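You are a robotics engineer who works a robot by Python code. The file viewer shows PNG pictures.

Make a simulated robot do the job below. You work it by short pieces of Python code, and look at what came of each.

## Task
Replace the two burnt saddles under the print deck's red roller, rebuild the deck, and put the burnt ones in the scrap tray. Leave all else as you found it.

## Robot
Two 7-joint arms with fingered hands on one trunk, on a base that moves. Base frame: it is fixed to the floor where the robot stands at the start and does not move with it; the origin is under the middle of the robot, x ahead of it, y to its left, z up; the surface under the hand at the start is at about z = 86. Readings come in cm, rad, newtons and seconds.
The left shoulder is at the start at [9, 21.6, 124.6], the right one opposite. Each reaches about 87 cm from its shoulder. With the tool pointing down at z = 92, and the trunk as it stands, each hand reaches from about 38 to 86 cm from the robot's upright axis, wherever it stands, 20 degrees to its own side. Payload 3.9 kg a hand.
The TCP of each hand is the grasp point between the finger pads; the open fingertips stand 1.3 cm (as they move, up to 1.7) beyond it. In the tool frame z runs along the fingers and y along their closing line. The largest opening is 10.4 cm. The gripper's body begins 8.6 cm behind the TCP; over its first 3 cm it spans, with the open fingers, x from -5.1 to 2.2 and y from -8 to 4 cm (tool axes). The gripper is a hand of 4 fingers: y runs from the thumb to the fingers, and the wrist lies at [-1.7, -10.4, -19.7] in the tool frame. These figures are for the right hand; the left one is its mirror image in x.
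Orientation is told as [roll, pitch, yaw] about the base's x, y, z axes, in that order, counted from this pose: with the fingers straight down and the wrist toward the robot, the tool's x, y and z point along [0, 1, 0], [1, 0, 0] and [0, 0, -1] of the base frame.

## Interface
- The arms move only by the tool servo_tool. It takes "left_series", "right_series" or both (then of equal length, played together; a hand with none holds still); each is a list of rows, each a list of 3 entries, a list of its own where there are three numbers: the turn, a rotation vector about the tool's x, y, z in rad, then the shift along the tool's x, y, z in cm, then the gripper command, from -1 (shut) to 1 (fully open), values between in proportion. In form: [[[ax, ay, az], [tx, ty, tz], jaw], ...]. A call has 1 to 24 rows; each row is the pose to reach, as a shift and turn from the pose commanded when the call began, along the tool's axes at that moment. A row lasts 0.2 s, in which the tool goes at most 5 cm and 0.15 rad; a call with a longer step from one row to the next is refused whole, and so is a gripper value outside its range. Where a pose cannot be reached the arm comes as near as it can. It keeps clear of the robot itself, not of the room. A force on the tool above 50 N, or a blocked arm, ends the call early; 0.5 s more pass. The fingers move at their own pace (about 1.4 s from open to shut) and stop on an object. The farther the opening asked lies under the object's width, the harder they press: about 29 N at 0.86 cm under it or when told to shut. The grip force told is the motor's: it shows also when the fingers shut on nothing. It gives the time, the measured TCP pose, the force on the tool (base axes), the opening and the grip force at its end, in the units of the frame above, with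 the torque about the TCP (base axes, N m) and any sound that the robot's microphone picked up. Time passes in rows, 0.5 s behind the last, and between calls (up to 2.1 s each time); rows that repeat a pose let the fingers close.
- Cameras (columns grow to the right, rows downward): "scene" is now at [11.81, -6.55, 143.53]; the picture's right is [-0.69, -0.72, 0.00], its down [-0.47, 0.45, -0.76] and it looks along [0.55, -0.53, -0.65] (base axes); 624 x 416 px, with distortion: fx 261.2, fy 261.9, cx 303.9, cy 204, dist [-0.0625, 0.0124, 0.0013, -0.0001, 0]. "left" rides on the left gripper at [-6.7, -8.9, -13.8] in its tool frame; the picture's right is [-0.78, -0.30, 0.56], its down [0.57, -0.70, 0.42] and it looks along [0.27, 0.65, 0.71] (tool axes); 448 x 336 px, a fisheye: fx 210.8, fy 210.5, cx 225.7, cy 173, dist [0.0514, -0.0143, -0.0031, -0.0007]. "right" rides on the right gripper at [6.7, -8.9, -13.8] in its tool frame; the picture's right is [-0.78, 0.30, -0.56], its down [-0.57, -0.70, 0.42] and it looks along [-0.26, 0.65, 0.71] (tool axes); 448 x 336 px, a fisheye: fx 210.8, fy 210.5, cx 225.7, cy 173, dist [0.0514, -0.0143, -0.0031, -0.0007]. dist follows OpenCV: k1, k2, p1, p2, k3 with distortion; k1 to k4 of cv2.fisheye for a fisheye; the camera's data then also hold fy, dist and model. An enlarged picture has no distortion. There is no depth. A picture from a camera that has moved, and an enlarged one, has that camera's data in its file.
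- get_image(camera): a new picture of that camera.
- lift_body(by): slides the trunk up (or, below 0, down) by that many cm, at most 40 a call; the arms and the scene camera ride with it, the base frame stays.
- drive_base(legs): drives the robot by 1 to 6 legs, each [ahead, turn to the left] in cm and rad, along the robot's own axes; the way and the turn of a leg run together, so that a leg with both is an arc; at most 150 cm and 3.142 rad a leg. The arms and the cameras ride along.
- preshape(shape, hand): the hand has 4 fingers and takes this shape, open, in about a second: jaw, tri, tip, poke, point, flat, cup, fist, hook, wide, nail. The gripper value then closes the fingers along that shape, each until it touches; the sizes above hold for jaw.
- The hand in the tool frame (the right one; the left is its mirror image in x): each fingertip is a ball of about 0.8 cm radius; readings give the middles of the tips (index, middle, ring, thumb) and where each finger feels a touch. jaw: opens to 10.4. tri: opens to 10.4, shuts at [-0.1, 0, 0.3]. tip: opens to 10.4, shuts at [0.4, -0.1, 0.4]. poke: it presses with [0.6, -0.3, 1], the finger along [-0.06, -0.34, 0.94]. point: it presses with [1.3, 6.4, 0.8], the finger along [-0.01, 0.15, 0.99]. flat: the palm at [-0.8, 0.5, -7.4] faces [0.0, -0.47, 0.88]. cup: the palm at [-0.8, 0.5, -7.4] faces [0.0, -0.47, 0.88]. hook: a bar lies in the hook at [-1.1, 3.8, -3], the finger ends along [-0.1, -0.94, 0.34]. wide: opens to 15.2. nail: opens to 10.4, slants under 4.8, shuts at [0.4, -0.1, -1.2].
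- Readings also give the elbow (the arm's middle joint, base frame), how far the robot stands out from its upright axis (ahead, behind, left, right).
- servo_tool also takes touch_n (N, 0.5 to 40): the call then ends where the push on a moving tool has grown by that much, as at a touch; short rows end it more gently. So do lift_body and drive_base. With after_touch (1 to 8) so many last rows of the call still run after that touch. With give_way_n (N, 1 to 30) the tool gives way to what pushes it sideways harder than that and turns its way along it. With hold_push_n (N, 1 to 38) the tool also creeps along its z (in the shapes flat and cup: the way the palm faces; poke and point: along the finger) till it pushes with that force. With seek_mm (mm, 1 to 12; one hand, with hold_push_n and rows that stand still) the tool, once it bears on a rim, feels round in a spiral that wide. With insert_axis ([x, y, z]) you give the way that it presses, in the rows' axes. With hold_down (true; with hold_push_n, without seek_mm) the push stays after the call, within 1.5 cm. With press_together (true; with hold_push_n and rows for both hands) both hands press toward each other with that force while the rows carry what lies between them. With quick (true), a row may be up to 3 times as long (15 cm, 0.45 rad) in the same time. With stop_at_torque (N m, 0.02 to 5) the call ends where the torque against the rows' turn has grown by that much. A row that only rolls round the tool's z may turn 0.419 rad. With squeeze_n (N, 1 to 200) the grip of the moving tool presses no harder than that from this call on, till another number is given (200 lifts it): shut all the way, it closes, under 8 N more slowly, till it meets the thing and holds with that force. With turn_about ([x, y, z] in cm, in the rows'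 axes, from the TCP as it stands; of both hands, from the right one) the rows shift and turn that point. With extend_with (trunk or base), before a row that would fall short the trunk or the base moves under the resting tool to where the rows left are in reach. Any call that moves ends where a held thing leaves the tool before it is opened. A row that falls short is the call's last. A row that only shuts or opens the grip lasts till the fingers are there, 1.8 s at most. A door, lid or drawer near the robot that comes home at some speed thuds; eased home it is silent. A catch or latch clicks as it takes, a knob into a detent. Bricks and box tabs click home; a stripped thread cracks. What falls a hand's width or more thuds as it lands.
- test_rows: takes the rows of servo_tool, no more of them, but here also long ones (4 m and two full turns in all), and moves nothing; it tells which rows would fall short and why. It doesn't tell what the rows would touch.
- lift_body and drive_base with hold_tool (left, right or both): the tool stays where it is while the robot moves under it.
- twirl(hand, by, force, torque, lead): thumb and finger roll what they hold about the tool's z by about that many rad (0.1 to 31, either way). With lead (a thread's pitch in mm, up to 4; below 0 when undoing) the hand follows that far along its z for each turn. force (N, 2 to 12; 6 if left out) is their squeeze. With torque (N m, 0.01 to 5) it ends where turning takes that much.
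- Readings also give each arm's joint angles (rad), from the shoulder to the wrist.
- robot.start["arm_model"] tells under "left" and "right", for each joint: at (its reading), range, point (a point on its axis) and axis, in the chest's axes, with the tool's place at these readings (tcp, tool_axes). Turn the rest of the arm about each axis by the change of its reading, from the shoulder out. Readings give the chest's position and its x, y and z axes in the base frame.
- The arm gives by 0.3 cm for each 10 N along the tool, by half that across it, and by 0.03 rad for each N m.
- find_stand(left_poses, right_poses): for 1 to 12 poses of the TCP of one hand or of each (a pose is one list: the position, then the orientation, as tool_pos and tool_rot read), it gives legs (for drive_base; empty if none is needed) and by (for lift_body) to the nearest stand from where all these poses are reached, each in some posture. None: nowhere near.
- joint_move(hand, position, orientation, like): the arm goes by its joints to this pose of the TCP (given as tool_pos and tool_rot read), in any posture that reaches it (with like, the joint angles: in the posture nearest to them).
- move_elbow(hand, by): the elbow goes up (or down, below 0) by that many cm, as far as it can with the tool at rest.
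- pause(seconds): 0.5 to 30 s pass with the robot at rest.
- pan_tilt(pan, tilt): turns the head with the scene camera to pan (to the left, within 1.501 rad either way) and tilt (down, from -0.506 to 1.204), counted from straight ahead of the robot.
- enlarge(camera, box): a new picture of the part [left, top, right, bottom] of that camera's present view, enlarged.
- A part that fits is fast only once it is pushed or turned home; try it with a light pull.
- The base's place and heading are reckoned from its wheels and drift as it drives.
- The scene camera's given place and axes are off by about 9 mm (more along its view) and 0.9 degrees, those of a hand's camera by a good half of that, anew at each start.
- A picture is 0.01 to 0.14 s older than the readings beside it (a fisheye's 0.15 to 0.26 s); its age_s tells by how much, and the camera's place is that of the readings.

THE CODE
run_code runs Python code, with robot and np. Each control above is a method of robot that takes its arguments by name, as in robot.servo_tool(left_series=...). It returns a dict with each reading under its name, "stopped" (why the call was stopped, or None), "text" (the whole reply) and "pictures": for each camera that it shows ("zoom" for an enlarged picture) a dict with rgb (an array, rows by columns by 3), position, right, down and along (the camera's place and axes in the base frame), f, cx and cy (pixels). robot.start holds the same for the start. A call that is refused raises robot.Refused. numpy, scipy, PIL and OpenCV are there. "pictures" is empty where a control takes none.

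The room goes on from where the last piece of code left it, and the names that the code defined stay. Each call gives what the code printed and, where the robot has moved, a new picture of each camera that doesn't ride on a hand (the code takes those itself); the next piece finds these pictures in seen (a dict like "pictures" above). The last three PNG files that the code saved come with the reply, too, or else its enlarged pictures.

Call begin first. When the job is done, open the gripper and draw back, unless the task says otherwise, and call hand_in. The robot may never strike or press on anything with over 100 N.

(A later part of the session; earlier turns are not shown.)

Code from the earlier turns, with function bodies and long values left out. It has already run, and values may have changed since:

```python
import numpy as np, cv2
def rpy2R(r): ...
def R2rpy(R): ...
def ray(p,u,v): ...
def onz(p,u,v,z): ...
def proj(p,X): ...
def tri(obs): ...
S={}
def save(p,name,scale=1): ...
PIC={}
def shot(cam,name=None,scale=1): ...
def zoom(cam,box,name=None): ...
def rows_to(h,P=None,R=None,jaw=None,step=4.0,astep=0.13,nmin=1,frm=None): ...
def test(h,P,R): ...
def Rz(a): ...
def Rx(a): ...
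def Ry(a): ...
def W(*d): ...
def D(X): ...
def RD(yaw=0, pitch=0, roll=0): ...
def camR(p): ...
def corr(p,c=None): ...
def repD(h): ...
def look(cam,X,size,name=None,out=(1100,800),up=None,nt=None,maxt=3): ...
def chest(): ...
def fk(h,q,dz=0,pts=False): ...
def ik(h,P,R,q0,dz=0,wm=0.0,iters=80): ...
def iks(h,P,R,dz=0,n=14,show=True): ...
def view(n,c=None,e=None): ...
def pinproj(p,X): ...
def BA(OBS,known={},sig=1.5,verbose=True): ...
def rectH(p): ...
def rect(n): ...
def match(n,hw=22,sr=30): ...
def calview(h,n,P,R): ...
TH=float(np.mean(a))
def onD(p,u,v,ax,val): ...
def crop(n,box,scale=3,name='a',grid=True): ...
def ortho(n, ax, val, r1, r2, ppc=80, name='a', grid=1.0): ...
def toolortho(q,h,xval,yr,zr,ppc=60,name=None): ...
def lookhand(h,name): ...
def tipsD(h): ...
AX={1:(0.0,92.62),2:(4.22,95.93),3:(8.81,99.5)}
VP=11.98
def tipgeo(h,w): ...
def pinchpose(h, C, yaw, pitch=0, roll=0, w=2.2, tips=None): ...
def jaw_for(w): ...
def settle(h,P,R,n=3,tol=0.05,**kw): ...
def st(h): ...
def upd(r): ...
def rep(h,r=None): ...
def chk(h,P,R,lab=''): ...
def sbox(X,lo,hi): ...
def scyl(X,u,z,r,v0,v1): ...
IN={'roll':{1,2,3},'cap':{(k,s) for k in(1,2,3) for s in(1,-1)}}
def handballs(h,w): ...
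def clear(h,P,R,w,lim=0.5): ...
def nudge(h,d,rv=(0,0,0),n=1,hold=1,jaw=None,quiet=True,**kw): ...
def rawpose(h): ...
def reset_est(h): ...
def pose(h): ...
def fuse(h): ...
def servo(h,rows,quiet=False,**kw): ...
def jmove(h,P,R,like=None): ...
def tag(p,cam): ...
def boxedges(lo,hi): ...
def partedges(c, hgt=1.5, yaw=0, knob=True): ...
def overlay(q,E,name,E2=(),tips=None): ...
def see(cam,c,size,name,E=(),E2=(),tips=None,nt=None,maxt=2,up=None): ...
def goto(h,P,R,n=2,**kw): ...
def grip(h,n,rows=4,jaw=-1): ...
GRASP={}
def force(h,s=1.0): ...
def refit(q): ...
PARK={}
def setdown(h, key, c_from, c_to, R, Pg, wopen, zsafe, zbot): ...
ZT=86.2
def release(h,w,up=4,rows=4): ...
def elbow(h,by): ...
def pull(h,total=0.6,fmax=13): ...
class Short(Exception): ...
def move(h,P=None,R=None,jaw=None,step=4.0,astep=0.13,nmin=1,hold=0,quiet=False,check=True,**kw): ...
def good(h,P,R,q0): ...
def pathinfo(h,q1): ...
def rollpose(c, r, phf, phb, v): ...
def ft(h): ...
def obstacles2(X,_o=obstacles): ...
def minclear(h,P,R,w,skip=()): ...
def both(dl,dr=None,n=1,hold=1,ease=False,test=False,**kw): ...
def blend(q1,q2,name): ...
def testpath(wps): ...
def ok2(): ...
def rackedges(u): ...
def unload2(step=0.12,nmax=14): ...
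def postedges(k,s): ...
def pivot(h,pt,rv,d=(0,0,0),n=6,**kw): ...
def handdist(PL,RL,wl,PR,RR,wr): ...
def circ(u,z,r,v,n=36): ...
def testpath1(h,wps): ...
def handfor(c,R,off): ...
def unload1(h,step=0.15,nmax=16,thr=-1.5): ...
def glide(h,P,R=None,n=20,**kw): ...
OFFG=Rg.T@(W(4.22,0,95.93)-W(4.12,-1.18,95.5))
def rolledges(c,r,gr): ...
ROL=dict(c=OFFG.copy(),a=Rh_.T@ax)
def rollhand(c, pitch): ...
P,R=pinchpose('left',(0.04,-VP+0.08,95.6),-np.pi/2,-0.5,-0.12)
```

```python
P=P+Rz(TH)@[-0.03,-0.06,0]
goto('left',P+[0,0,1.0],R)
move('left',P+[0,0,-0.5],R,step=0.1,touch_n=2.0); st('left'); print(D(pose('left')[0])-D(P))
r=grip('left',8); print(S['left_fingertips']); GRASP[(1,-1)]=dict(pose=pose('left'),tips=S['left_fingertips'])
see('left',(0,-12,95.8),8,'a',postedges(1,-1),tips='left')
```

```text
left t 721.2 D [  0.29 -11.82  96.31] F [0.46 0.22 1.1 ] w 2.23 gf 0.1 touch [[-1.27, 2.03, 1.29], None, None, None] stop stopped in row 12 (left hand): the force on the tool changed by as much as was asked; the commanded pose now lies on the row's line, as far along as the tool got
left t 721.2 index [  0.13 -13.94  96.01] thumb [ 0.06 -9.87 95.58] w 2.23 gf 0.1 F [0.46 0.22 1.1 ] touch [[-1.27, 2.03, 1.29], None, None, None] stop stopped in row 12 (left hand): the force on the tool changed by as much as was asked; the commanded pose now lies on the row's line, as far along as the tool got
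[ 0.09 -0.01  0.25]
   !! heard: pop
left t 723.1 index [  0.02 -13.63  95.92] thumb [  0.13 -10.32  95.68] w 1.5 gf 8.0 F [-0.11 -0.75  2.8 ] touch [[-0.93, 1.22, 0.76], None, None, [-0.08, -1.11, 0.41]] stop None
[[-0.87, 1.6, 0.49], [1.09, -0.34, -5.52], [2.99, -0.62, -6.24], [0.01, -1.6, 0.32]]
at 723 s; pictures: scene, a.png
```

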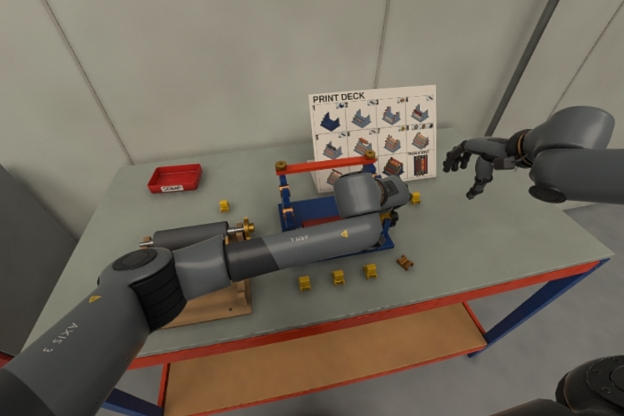

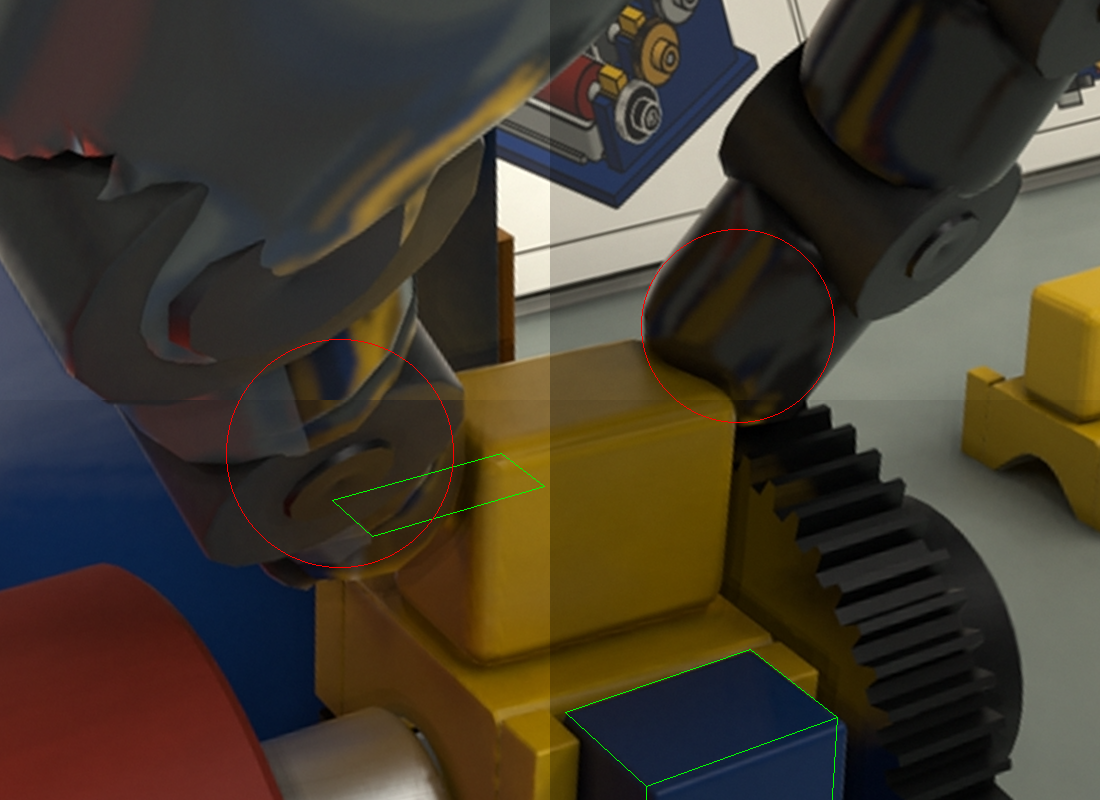

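```python
for i in range(5):
    nudge('left',(0,0,0.15),hold=2); st('left')
    if S['left_grip_width']<1.0: break
see('left',(0,-12,95.8),8,'a',postedges(1,-1),tips='left')
```

```text
left t 724.2 index [  0.05 -13.51  96.07] thumb [  0.19 -10.08  95.86] w 1.46 gf 3.7 F [-0.22  0.05 -0.1 ] touch [[-0.71, 1.01, 0.5], None, None, [-0.08, -1.11, 0.38]] stop None
left t 724.9 index [  0.03 -13.53  96.23] thumb [  0.17 -10.09  96.02] w 1.46 gf 3.5 F [ 0.33  0.71 -0.5 ] touch [[-0.68, 0.95, 0.47], None, None, [-0.05, -1.11, 0.38]] stop None
left t 725.6 index [  0.06 -13.54  96.35] thumb [  0.2  -10.1   96.14] w 1.46 gf 3.8 F [ 0.02  0.32 -0.4 ] touch [[-0.73, 0.95, 0.46], None, None, [-0.16, -1.1, 0.37]] stop None
left t 726.3 index [  0.07 -13.58  96.48] thumb [  0.21 -10.14  96.27] w 1.46 gf 3.7 F [ 0.27 -0.65 -0.1 ] touch [[-0.71, 0.97, 0.51], None, None, [-0.14, -1.22, 0.36]] stop None
left t 727.2 index [  0.1  -13.58  96.62] thumb [  0.24 -10.14  96.41] w 1.46 gf 3.7 F [ 0.64 -0.87 -1.4 ] touch [[-0.7, 0.98, 0.53], None, None, [-0.06, -1.1, 0.38]] stop None
at 727 s; pictures: scene, a.png
```

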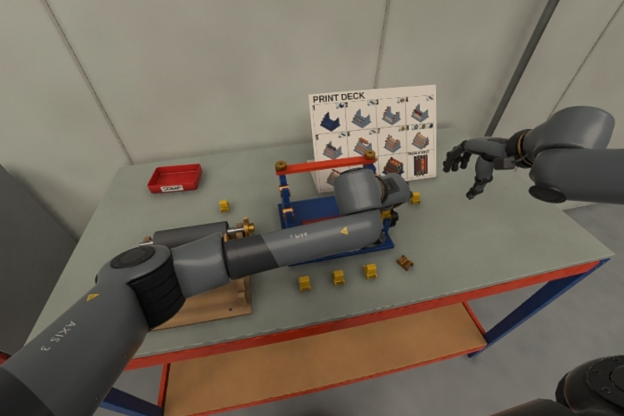

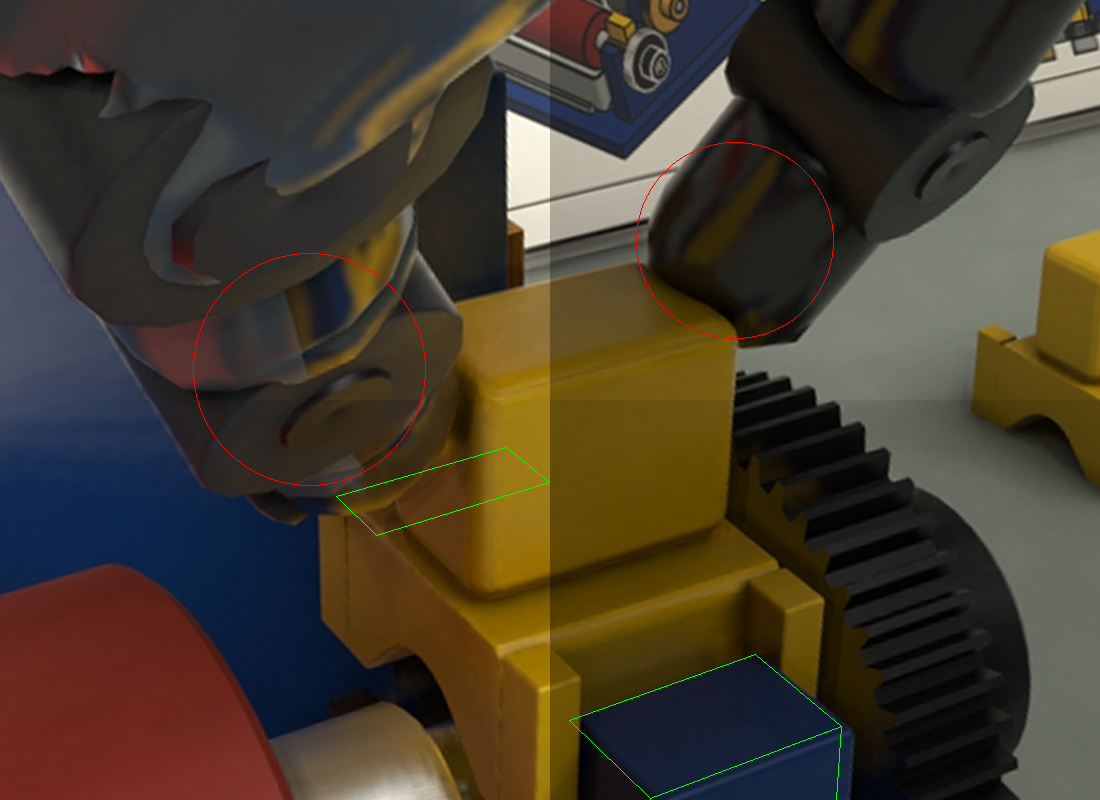

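```python
qa=see('left',(0,-12,96.3),8,'a',nt=1); upd(robot.pause(seconds=10)); st('left'); qa2=see('left',(0,-12,96.3),8,'a',nt=1); blend(qa,qa2,'b')
if S['left_grip_width']>1.38:
    nudge('left',(0,0.04,1.2),n=8,touch_n=3); st('left')
    see('left',(0,-12,96.8),8,'a',postedges(1,-1),tips='left',nt=1)
```

```text
left t 737.2 index [  0.14 -13.65  96.64] thumb [  0.16 -10.22  96.42] w 1.57 gf 3.8 F [ 0.64 -0.45 -0.3 ] touch [[-0.73, 1.02, 0.52], None, None, [-0.02, -1.11, 0.38]] stop None
left t 739.2 index [  0.14 -13.61  97.84] thumb [  0.17 -10.19  97.62] w 1.59 gf 2.5 F [-0.26 -0.17 -0.5 ] touch [[-0.73, 0.99, 0.53], None, None, [-0.06, -1.11, 0.42]] stop None
at 739 s; pictures: scene, b.png, a.png
```

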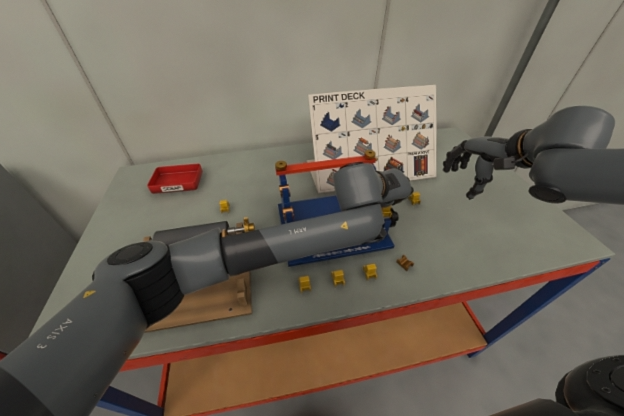

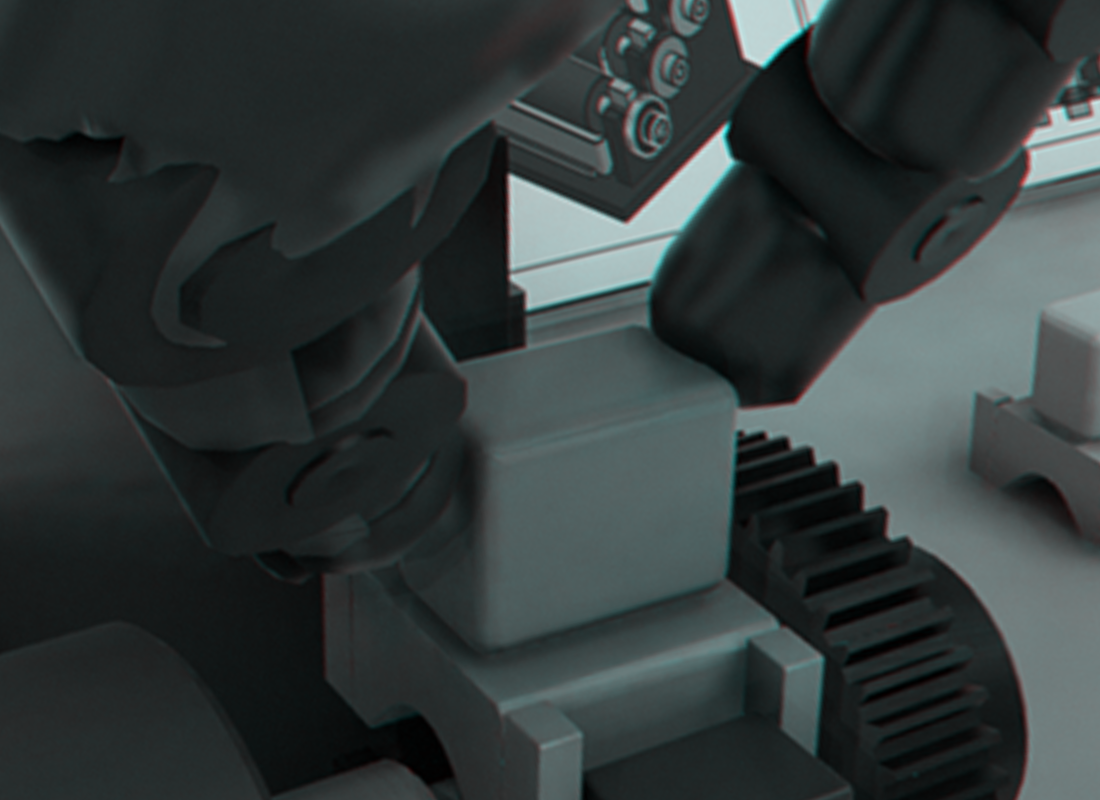

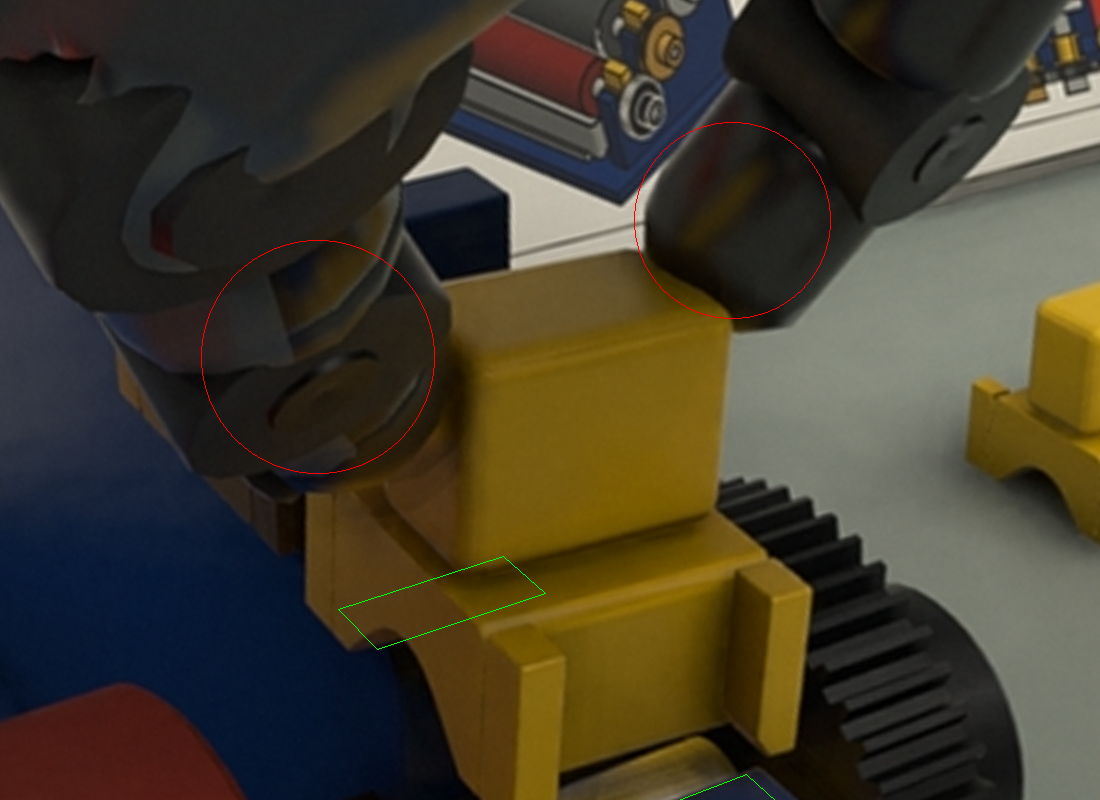

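```python
Pc=GRASP[(1,-1)]['pose'][0]
def at(u,v,zb): return Pc+Rz(TH)@np.array([u-0,v+VP,zb-92.65])
glide('left',at(-1,-12,95.5),R,n=6)
glide('left',at(-10,-15,92.5),R,n=14)
glide('left',at(-11,-22,88.3),R,n=14)
glide('left',at(-11,-22,87.2),R,n=5,touch_n=2)
if not S['stopped']: move('left',at(-11,-22,85.6),R,step=0.1,touch_n=1.6,quiet=True)
st('left'); PARK[(1,-1)]=dict(c=(-11,-22),pose=pose('left'))
see('left',(-11,-22,88),10,'a',partedges(np.array([-11,-22,ZT])),nt=1)
```

```text
[ -0.78 -11.83  99.21] [ 0.3  -0.34 -0.2 ] [-0.01 -0.   -0.04] 1.56 4.3 
[ -9.76 -14.79  96.15] [-0.57  0.58 -0.3 ] [ 0.03 -0.01  0.03] 1.55 3.7 
[-10.75 -21.84  92.02] [-0.03  0.51 -0.5 ] [ 0.04  0.03 -0.02] 1.55 3.8 
[-10.78 -21.82  90.88] [ 0.35 -0.53  0.6 ] [-0.02 -0.01 -0.01] 1.55 4.0 
left t 751.9 D [-10.68 -21.84  89.71] F [ 0.01 -0.41  0.9 ] w 1.56 gf 3.9 touch [[-0.79, 1.0, 0.59], None, None, [-0.13, -1.1, 0.38]] stop stopped in row 13 (left hand): the force on the tool changed by as much as was asked; the commanded pose now lies on the row's line, as far along as the tool got
left t 751.9 index [-10.88 -23.53  89.38] thumb [-10.71 -20.29  89.06] w 1.56 gf 3.9 F [ 0.01 -0.41  0.9 ] touch [[-0.79, 1.0, 0.59], None, None, [-0.13, -1.1, 0.38]] stop stopped in row 13 (left hand): the force on the tool changed by as much as was asked; the commanded pose now lies on the row's line, as far along as the tool got
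at 752 s; pictures: scene, a.png
```

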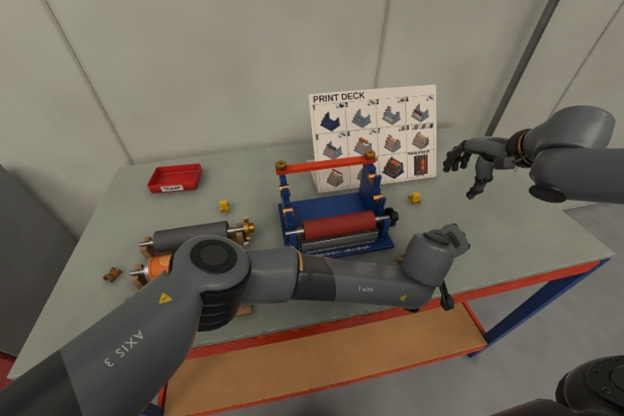

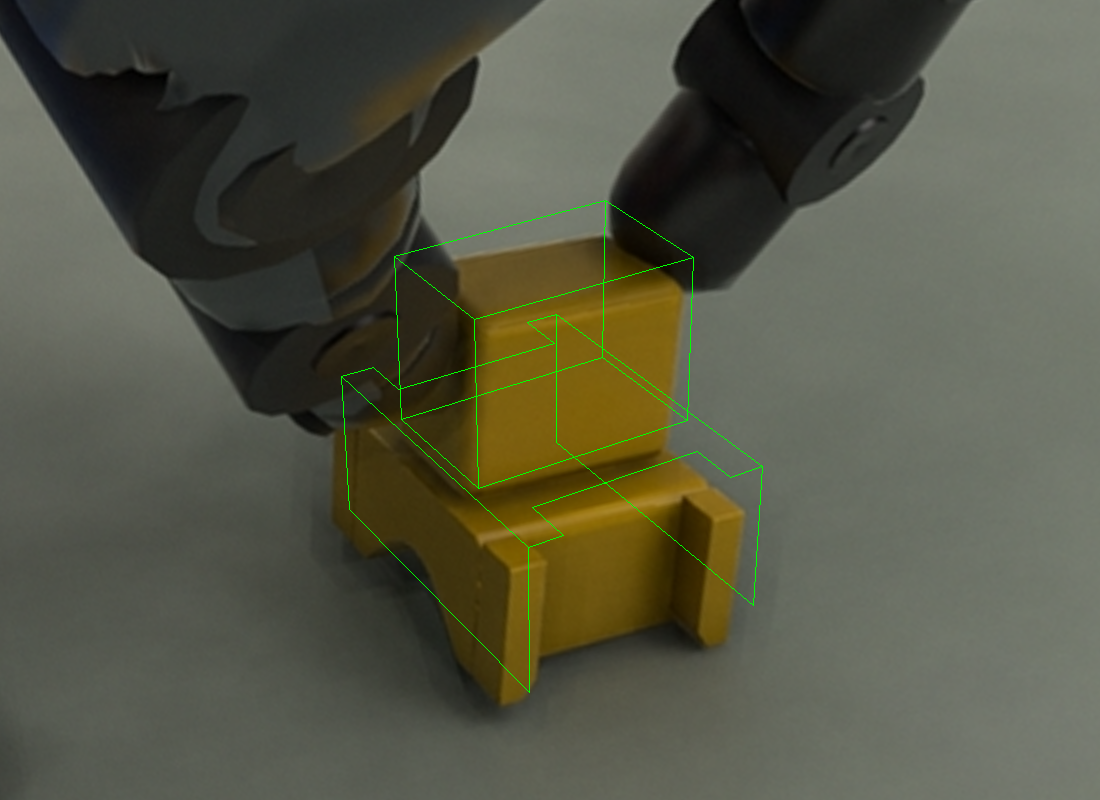

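```python
import inspect
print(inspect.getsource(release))
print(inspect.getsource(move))
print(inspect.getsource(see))
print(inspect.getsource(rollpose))
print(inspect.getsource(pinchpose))
st('left'); st('right')
```

```text
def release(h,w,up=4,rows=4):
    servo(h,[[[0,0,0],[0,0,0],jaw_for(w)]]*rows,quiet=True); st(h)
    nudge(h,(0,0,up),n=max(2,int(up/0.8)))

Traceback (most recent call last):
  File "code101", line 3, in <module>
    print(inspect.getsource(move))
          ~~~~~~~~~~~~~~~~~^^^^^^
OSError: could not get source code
at 752 s; pictures: none, as the robot has not moved
```

```python
release('left',3.0)
robot.pause(seconds=0.5)
reset_est('left') if 'h' in inspect.signature(reset_est).parameters else reset_est()
st('left')
IN['cap'].discard((1,-1)); print(IN)
```

```text
left t 753.7 index [-10.88 -24.34  89.35] thumb [-11.   -19.64  88.79] w 2.84 gf 0.1 F [ 0.44 -0.5   0.1 ] touch None stop None
left t 755.3 index [-11.   -24.24  93.46] thumb [-11.13 -19.55  92.9 ] w 2.84 gf 0.0 F [ 0.44 -0.5  -0.5 ] touch None stop None
{'roll': {1}, 'cap': set()}
at 756 s; pictures: scene
```

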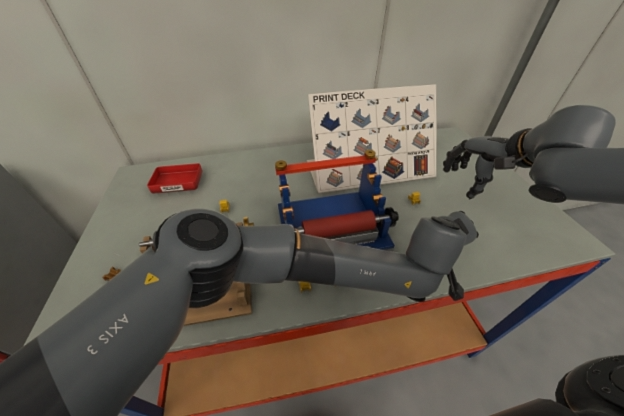

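```python
v=see('left',(-11,-21.8,87.5),10,'a',E=partedges((-11,-21.8,ZT)),nt=1)
P,R=pose('left'); print(D(P), np.round(R,3)); print(S['left_joints'] if 'left_joints' in S else [k for k in S])
```

```text
[-10.8  -21.74  93.8 ] [[ 0.9  -0.07  0.43]
 [ 0.04 -0.97 -0.25]
 [ 0.44  0.24 -0.87]]
['stopped', 't', 'left_tool_pos', 'left_tool_rot', 'left_ft_force', 'left_wrist_torque', 'left_grip_width', 'left_grip_force', 'left_shape', 'left_fingertips', 'left_joint angles', 'left_elbow', 'right_tool_pos', 'right_tool_rot', 'right_ft_force', 'right_wrist_torque', 'right_grip_width', 'right_grip_force', 'right_shape', 'right_fingertips', 'right_joint angles', 'right_elbow', 'trunk travel left (down, up)', 'robot x, y, heading', 'stands out', 'chest position', 'chest axes', 'head pan, tilt', 'arm_model', "right joints allow a turn about the tool's z of", "left joints allow a turn about the tool's z of", 'left_mean force', 'right_mean force', 'stopped in row 13 (right hand)', 'stopped in row 3 (left hand)', 'heard', 'stopped in row 16 (left hand)', 'right hand out of reach, approached as far as the arm can', 'stopped in row 14 (right hand)', 'stopped in row 15 (right hand)', 'stopped in row 8 (right hand)', 'stopped in row 18 (left hand)', 'stopped in row 17 (left hand)', 'stopped in row 3 (right hand)', 'stopped in row 12 (left hand)', 'stopped in row 13 (left hand)']
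at 756 s; pictures: a.png
```

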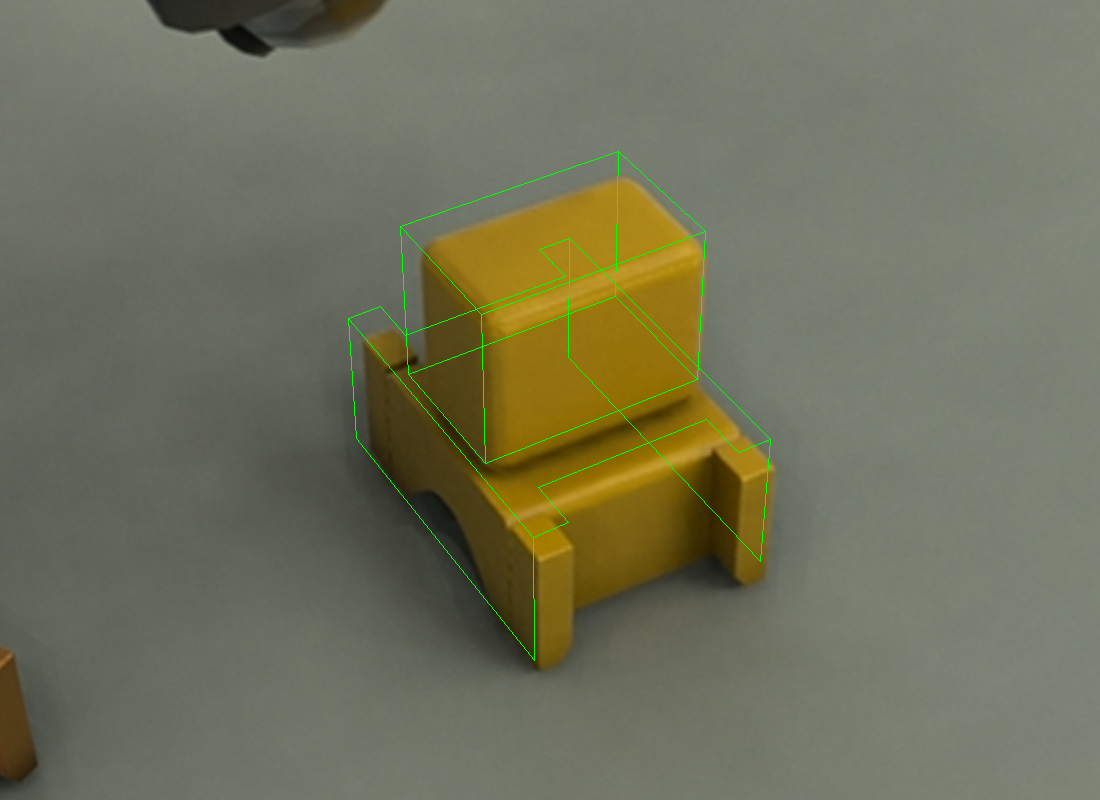

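```python
print(S['left_joint angles'], S['right_joint angles'], S['chest position'], S['trunk travel left (down, up)'])
nudge('left',(0,0,12),n=4)
P,R=pose('left')
move('left',W(-14,10,110),RD(-0.8,-0.2,0))
st('left')
move('left',W(-14,58,110),RD(-0.2,-0.1,0))
st('left')
print(S['left_joint angles'], S['right_joint angles'])
```

```text
[1.51, -0.15, -1.669, 1.262, 0.382, -0.695, 0.929] [0.627, 2.257, -0.991, 2.279, 1.234, -0.318, 0.869] [-9.17, -22.82, 121.29] [-66.6, 27.4]
left t 760.2 D [-13.96  10.09 109.9 ] F [-0.8  -0.11 -0.3 ] w 2.84 gf 0.2 touch None stop None
left t 760.2 index [-13.     7.77 109.57] thumb [-15.57  11.73 109.22] w 2.84 gf 0.2 F [-0.8  -0.11 -0.3 ] touch None stop None
Traceback (most recent call last):
  File "code104", line 6, in <module>
    move('left',W(-14,58,110),RD(-0.2,-0.1,0))
    ~~~~^^^^^^^^^^^^^^^^^^^^^^^^^^^^^^^^^^^^^^
Short: left hand would fall short: row 2, 3, 4, 5, 6, 7, 8 (row 2: joint 4, 6 at its end (1 is at the shoulder); short by 3.5 cm and 0.035 rad; another posture of the arm reaches the last pose; with extend_with the robot looks for a place from which the rows are in reach)
left fingertips at the last pose, as now bent (base frame): [[43.0, 4.8, 109.7], [41.2, 7.8, 114.6], [41.6, 9.7, 115.4], [39.3, 7.6, 109.5]][1.749, 1.014, -1.501, 2.498, 0.892, -1.054, 1.274]
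at 760 s; pictures: scene
```

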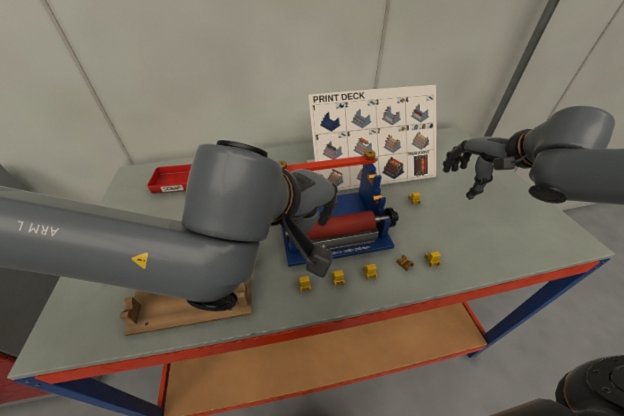

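```python
for tgt,Rr in (((0,35,112),RD(-0.3,-0.1,0)),((0,60,110),RD(-0.1,-0.1,0))):
    try:
        move('left',W(*tgt),Rr); print(S['left_joint angles'])
    except Exception as e: print(e); break
```

```text
left t 762.9 D [ -0.09  34.87 112.02] F [ 0.49 -0.29  0.1 ] w 2.84 gf 0.1 touch None stop None
[1.34, 1.552, -1.162, 2.302, 1.211, -0.995, 0.913]
left t 764.9 D [ -0.04  60.05 110.02] F [ 0.54 -0.48 -0.5 ] w 2.84 gf 0.0 touch None stop None
[1.141, 1.953, -1.18, 2.054, 1.588, -0.698, 0.391]
at 765 s; pictures: scene
```

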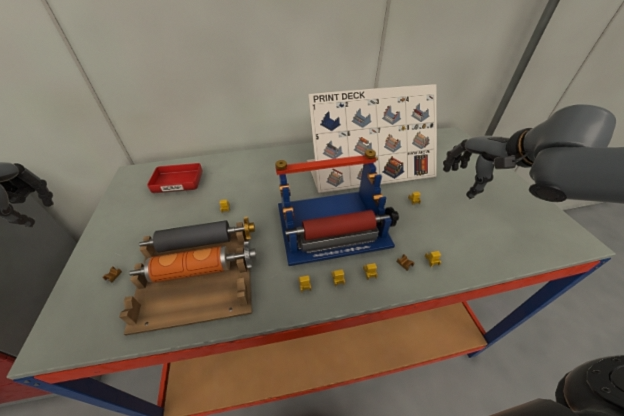

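```python
v1=see('scene',(0,-1,92),34,'a',E=rolledges((AX[1][0],0,AX[1][1]),2.5,2.55) if True else ())
v2=see('scene',(22,-21,102),48,'b')
print(rollpose(AX[1],2.5,176,-26,-1.8)[0], D(rollpose(AX[1],2.5,176,-26,-1.8)[0]), rollpose(AX[1],2.5,176,-26,-1.8)[2])
print(ROL, OFFG)
```

```text
[ 39.65 -54.74  92.24] [-0.08 -1.8  92.24] 4.880586963343197
{'c': array([ 1.18, -0.01, -0.44]), 'a': array([ 0.99,  0.02, -0.14])} [ 1.18 -0.01 -0.44]
at 765 s; pictures: a.png, b.png
```

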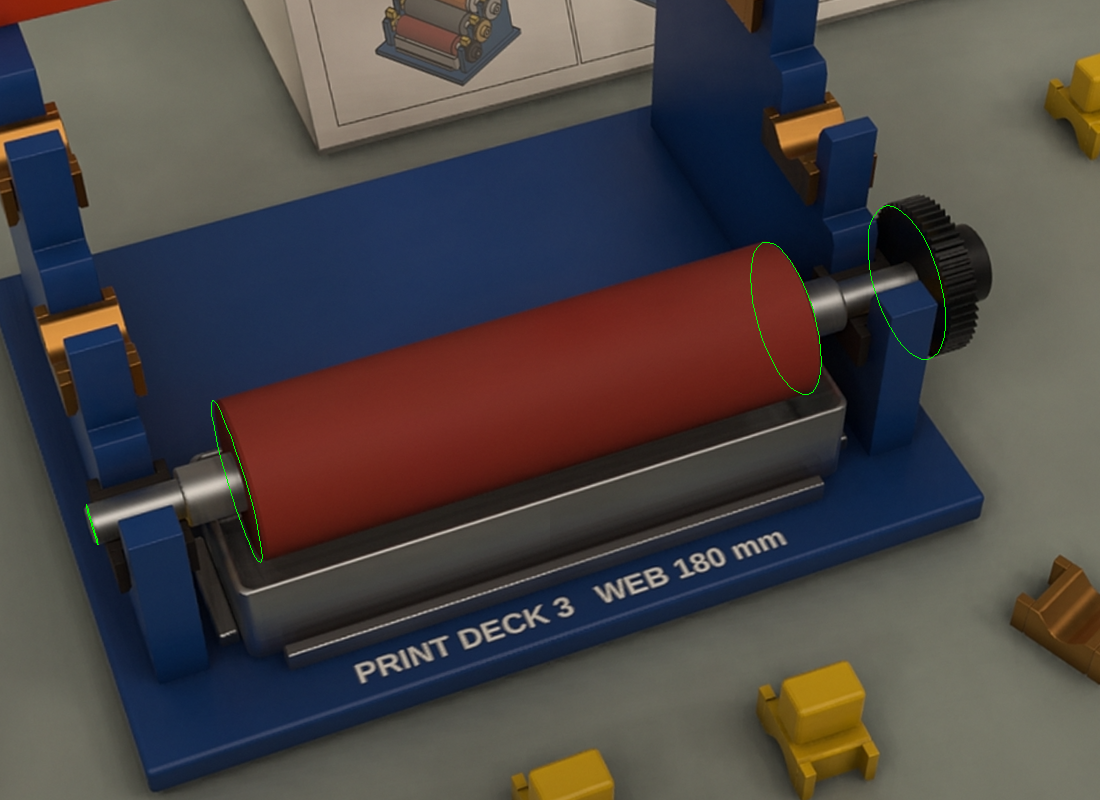

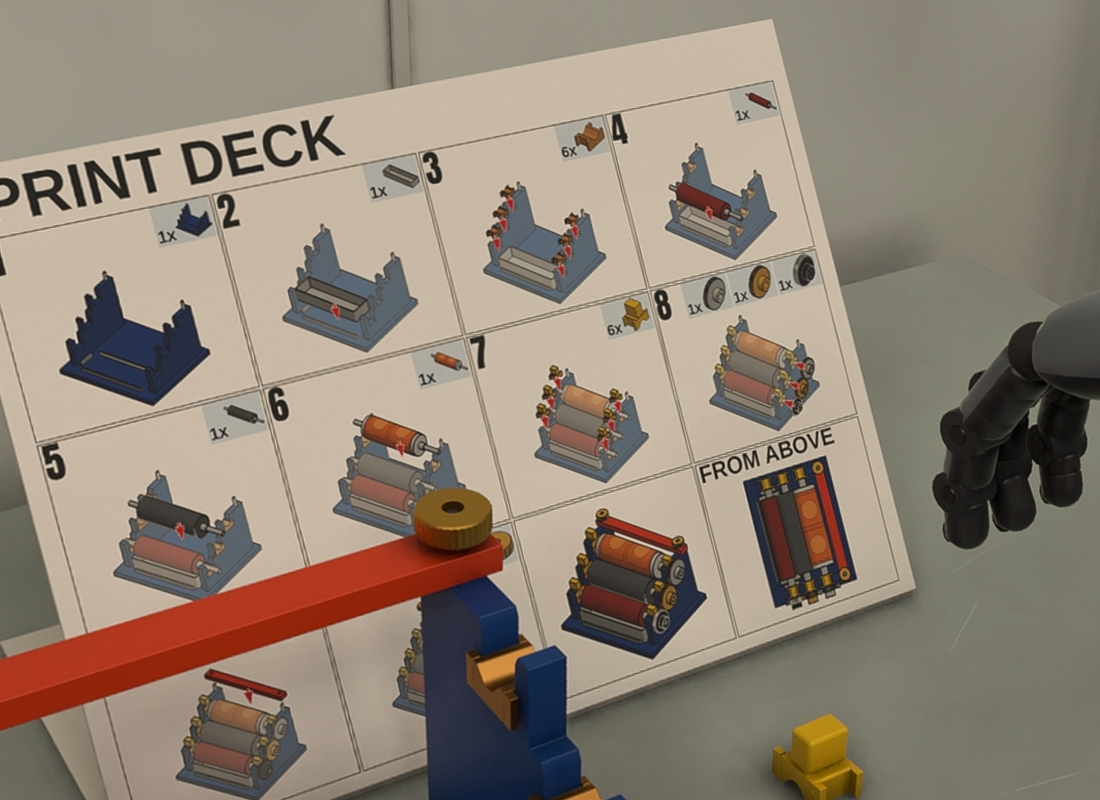

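```python
P,R,w=rollpose(AX[1],2.5,191,-11,-1.8); print(D(P),w,np.round(R,2))
PIC['pan_s']=PIC.get('a'); vs=v1
Ph=P+np.array([0,0,14.]); 
Ph2=W(-6,-20,108)
try:
    jmove('right',Ph2,R,like=[-0.14,1.45,0.23,1.9,1.07,-1.0,0.65])
except Exception as e: print('ERR',e)
st('right'); print(S['right_joint angles'],S['right_elbow'])
```

```text
[ 0.   -1.8  92.23] 4.880586963343197 [[ 0.25  0.97  0.  ]
 [ 0.97 -0.25 -0.  ]
 [ 0.    0.   -1.  ]]
right t 767.8 D [ -6.1  -19.89 108.1 ] F [-0.36 -0.2  -0.2 ] w 6.55 gf 0.1 touch None stop None
right D [ -6.1  -19.89 108.1 ] joints [-0.393, 1.524, 0.497, 2.302, 1.243, -1.159, 0.693] elbow [-48.86 -34.56 121.57]
right t 767.8 index [ -2.11 -18.92 107.73] thumb [-10.24 -19.91 107.75] w 6.55 gf 0.1 F [-0.36 -0.2  -0.2 ] touch None stop None
[-0.393, 1.524, 0.497, 2.302, 1.243, -1.159, 0.693] [-15.86, -74.0, 121.57]
at 768 s; pictures: scene
```

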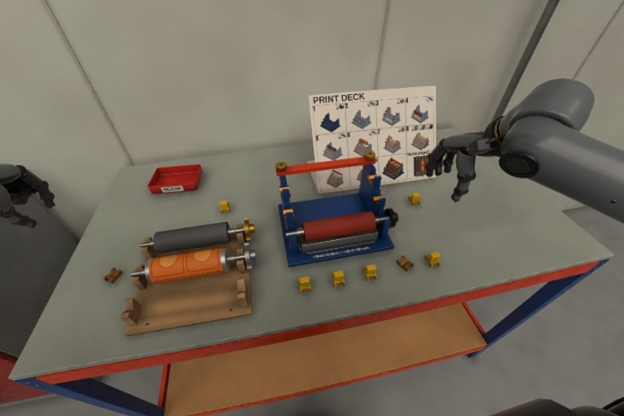

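```python
P,R,w=rollpose(AX[1],2.5,191,-11,-1.8)
for lab,X in (('grip',(0,-1.8,92.2)),('up',(-3,-1.8,100)),('mid',(-8,18,101)),('rackup',(-11.4,35.2,100)),('rack',(-11.4,35.2,90.1))):
    chk('right',W(*X),R,lab)
move('right',W(-2,-1.8,101),R)
print(S['right_joint angles'])
vr=see('right',(-2,2,91),26,'a',nt=1)
```

```text
grip right [ 0.53  1.15 -0.85  2.17  0.53 -1.22  1.18] err 0.00 0.000 margin 0.34
up right [-0.81  2.46  0.57  2.29  0.9  -0.66  1.73] err 0.00 0.000 margin 0.11
mid right [-1.13  2.55  1.22  2.29  1.02 -1.13  1.98] err 11.99 0.276 margin 0.02
rackup right [-1.12  2.55  1.35  2.25  1.12 -1.3   2.31] err 31.01 0.698 margin 0.02
rack right [-1.13  2.55  1.17  2.28  0.86 -1.29  2.54] err 37.01 0.815 margin 0.02
right t 769.2 D [ -1.91  -1.75 101.  ] F [-0.01  0.41  0.7 ] w 6.5 gf 0.1 touch None stop None
[-0.791, 2.468, 0.59, 2.265, 0.988, -0.668, 1.662]
at 769 s; pictures: scene, a.png
```

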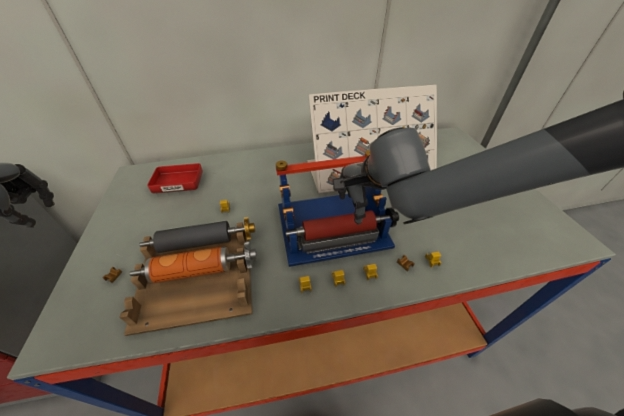

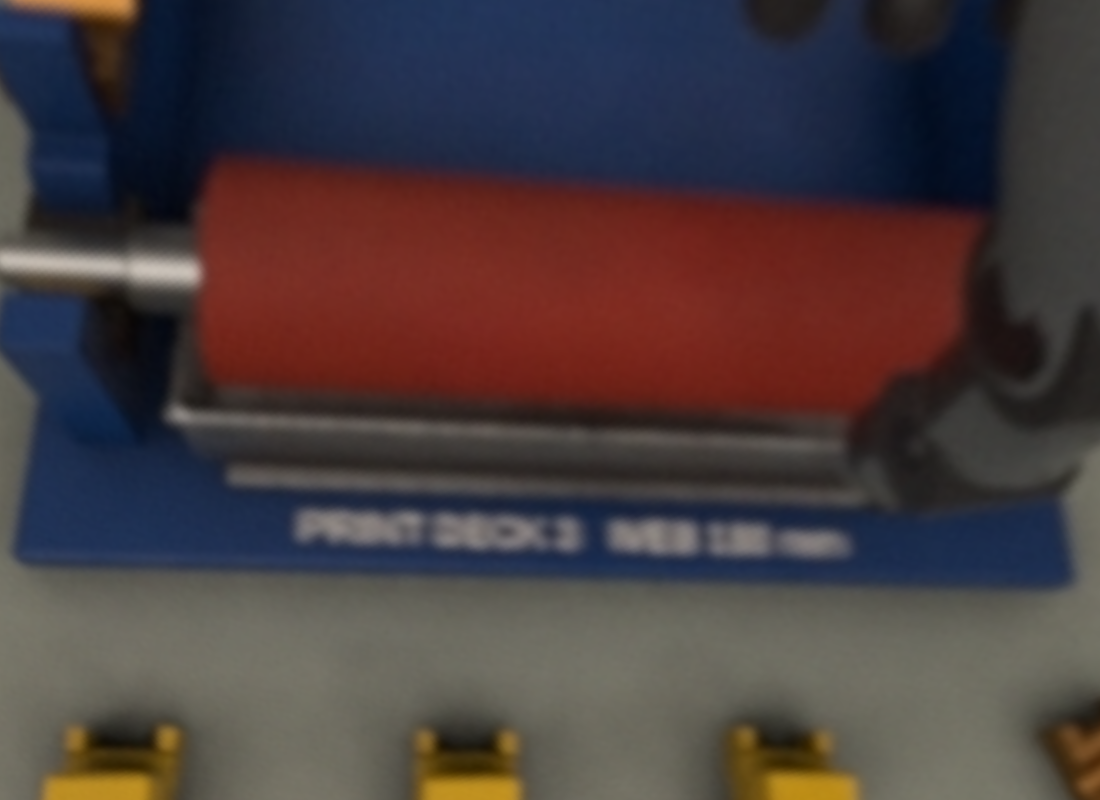

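```python
print(tri([(v1,243,596),(vr,175,414)]))
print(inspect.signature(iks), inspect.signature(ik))
for h in ('right','left'):
  for pit in (0,-0.15,-0.3):
    for lab,X in (('grip',(0,-1.8,92.2)),('rack',(-11.4,35.2,90.1))):
        r=iks(h,W(*X),RD(0,pit,0))
        print(h,pit,lab, r if not isinstance(r,list) else [ (np.round(x[0],2),np.round(x[1:],2)) if hasattr(x,'__len__') else x for x in r[:3]])
```

```text
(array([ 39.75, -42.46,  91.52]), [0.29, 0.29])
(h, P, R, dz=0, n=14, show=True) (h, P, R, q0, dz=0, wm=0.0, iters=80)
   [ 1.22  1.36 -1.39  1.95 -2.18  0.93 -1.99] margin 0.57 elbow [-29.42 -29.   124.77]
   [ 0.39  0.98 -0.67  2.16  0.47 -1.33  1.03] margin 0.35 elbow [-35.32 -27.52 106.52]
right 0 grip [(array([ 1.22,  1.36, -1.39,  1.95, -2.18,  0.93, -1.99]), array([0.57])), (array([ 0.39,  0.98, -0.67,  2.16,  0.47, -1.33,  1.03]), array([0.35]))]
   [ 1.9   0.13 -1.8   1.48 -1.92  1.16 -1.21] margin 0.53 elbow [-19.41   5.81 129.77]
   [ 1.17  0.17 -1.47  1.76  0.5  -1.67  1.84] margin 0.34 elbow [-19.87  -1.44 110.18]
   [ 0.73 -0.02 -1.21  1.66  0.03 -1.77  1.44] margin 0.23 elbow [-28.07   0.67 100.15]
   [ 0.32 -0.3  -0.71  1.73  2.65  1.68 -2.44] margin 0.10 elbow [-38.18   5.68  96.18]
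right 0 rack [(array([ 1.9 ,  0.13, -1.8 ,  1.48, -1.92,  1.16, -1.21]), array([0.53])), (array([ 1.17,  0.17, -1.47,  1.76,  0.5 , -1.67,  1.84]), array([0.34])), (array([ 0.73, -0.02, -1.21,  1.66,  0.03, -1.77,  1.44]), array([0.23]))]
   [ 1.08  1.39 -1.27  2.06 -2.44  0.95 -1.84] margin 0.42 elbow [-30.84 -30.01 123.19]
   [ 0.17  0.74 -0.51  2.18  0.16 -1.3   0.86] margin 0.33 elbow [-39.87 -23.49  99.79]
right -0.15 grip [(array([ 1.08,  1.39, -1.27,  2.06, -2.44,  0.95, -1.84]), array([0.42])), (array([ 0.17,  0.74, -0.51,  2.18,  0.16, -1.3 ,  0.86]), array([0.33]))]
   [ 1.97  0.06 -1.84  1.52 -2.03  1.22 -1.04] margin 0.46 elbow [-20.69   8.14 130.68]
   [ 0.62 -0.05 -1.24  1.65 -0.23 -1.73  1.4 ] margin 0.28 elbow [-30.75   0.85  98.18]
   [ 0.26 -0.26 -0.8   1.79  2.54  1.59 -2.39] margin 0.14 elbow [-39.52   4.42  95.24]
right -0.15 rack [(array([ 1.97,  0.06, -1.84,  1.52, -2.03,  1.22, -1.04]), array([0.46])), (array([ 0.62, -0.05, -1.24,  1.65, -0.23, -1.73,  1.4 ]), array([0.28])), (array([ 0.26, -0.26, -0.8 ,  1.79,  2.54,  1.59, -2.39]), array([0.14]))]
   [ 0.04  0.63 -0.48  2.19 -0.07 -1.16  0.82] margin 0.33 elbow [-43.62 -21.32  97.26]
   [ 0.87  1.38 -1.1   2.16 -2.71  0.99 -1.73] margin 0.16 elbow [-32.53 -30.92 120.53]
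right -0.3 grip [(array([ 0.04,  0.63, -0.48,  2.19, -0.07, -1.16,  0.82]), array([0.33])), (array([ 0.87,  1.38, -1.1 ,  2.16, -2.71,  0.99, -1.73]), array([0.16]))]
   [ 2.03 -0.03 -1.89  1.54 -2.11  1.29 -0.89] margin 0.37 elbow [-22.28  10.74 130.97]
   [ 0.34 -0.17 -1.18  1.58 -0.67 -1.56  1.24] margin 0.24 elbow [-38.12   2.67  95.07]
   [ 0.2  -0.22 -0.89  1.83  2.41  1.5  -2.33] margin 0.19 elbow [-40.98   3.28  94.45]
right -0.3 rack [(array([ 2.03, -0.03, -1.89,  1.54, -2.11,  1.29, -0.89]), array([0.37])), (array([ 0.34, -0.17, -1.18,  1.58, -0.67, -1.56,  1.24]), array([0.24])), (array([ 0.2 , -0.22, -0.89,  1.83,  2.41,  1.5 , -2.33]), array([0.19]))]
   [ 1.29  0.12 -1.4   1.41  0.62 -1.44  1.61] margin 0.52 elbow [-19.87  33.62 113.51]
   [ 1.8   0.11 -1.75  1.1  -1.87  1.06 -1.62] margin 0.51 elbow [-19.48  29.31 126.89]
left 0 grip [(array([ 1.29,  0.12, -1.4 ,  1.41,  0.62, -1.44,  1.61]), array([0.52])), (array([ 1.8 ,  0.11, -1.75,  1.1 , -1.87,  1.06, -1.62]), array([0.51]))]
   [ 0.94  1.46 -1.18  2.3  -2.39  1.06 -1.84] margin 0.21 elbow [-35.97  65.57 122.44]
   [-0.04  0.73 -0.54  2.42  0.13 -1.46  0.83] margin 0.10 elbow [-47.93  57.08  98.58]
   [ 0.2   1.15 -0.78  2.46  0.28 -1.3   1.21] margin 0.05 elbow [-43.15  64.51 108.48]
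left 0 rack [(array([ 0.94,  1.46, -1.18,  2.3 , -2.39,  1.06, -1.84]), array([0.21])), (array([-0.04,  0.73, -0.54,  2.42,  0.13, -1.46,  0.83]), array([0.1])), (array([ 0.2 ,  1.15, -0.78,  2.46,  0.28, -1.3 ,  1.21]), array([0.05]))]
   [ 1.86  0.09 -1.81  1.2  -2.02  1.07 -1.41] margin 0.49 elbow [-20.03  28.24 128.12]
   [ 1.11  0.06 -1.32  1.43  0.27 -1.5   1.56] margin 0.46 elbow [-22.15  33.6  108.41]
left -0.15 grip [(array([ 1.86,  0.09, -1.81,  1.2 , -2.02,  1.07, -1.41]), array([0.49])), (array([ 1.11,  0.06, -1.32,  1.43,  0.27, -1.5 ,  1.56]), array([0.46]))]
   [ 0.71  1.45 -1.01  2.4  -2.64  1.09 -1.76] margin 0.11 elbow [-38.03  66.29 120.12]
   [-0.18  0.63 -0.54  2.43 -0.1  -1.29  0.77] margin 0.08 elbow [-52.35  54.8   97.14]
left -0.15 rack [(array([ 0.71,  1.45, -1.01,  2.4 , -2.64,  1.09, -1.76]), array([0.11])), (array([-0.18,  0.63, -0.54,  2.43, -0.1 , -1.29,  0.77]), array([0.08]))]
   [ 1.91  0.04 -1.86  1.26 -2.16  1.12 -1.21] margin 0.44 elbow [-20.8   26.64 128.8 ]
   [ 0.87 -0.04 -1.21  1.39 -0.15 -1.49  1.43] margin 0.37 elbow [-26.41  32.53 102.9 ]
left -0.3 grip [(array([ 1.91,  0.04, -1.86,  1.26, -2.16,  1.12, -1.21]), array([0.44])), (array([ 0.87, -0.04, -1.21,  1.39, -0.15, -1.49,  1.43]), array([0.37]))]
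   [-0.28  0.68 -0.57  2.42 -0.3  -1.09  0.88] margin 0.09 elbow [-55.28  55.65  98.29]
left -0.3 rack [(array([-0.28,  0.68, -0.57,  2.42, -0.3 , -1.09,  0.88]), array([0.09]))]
at 769 s; pictures: none, as the robot has not moved
```

```python
for z in (89.5,90,90.5,91,91.5):
    print(z, onD(v1,240,598,2,z), onD(v1,845,405,2,z), onD(v1,192,455,2,z), onD(vr,172,416,2,z))
vs2=see('scene',(0,10.5,91),11,'a')
vl=see('left',(0,10.5,91),14,'b',nt=1)
```

```text
89.5 [-1.87  9.77 89.5 ] [ -1.68 -10.62  89.5 ] [ 4.13  9.58 89.5 ] [-2.3  10.83 89.5 ]
90 [-2.24  9.82 90.  ] [ -2.06 -10.37  90.  ] [ 3.69  9.64 90.  ] [-2.46 10.72 90.  ]
90.5 [-2.62  9.88 90.5 ] [ -2.44 -10.12  90.5 ] [ 3.26  9.7  90.5 ] [-2.62 10.62 90.5 ]
91 [-3.    9.94 91.  ] [-2.82 -9.87 91.  ] [ 2.82  9.76 91.  ] [-2.79 10.51 91.  ]
91.5 [-3.38  9.99 91.5 ] [-3.2  -9.62 91.5 ] [ 2.39  9.82 91.5 ] [-2.95 10.4  91.5 ]
at 769 s; pictures: a.png, b.png
```

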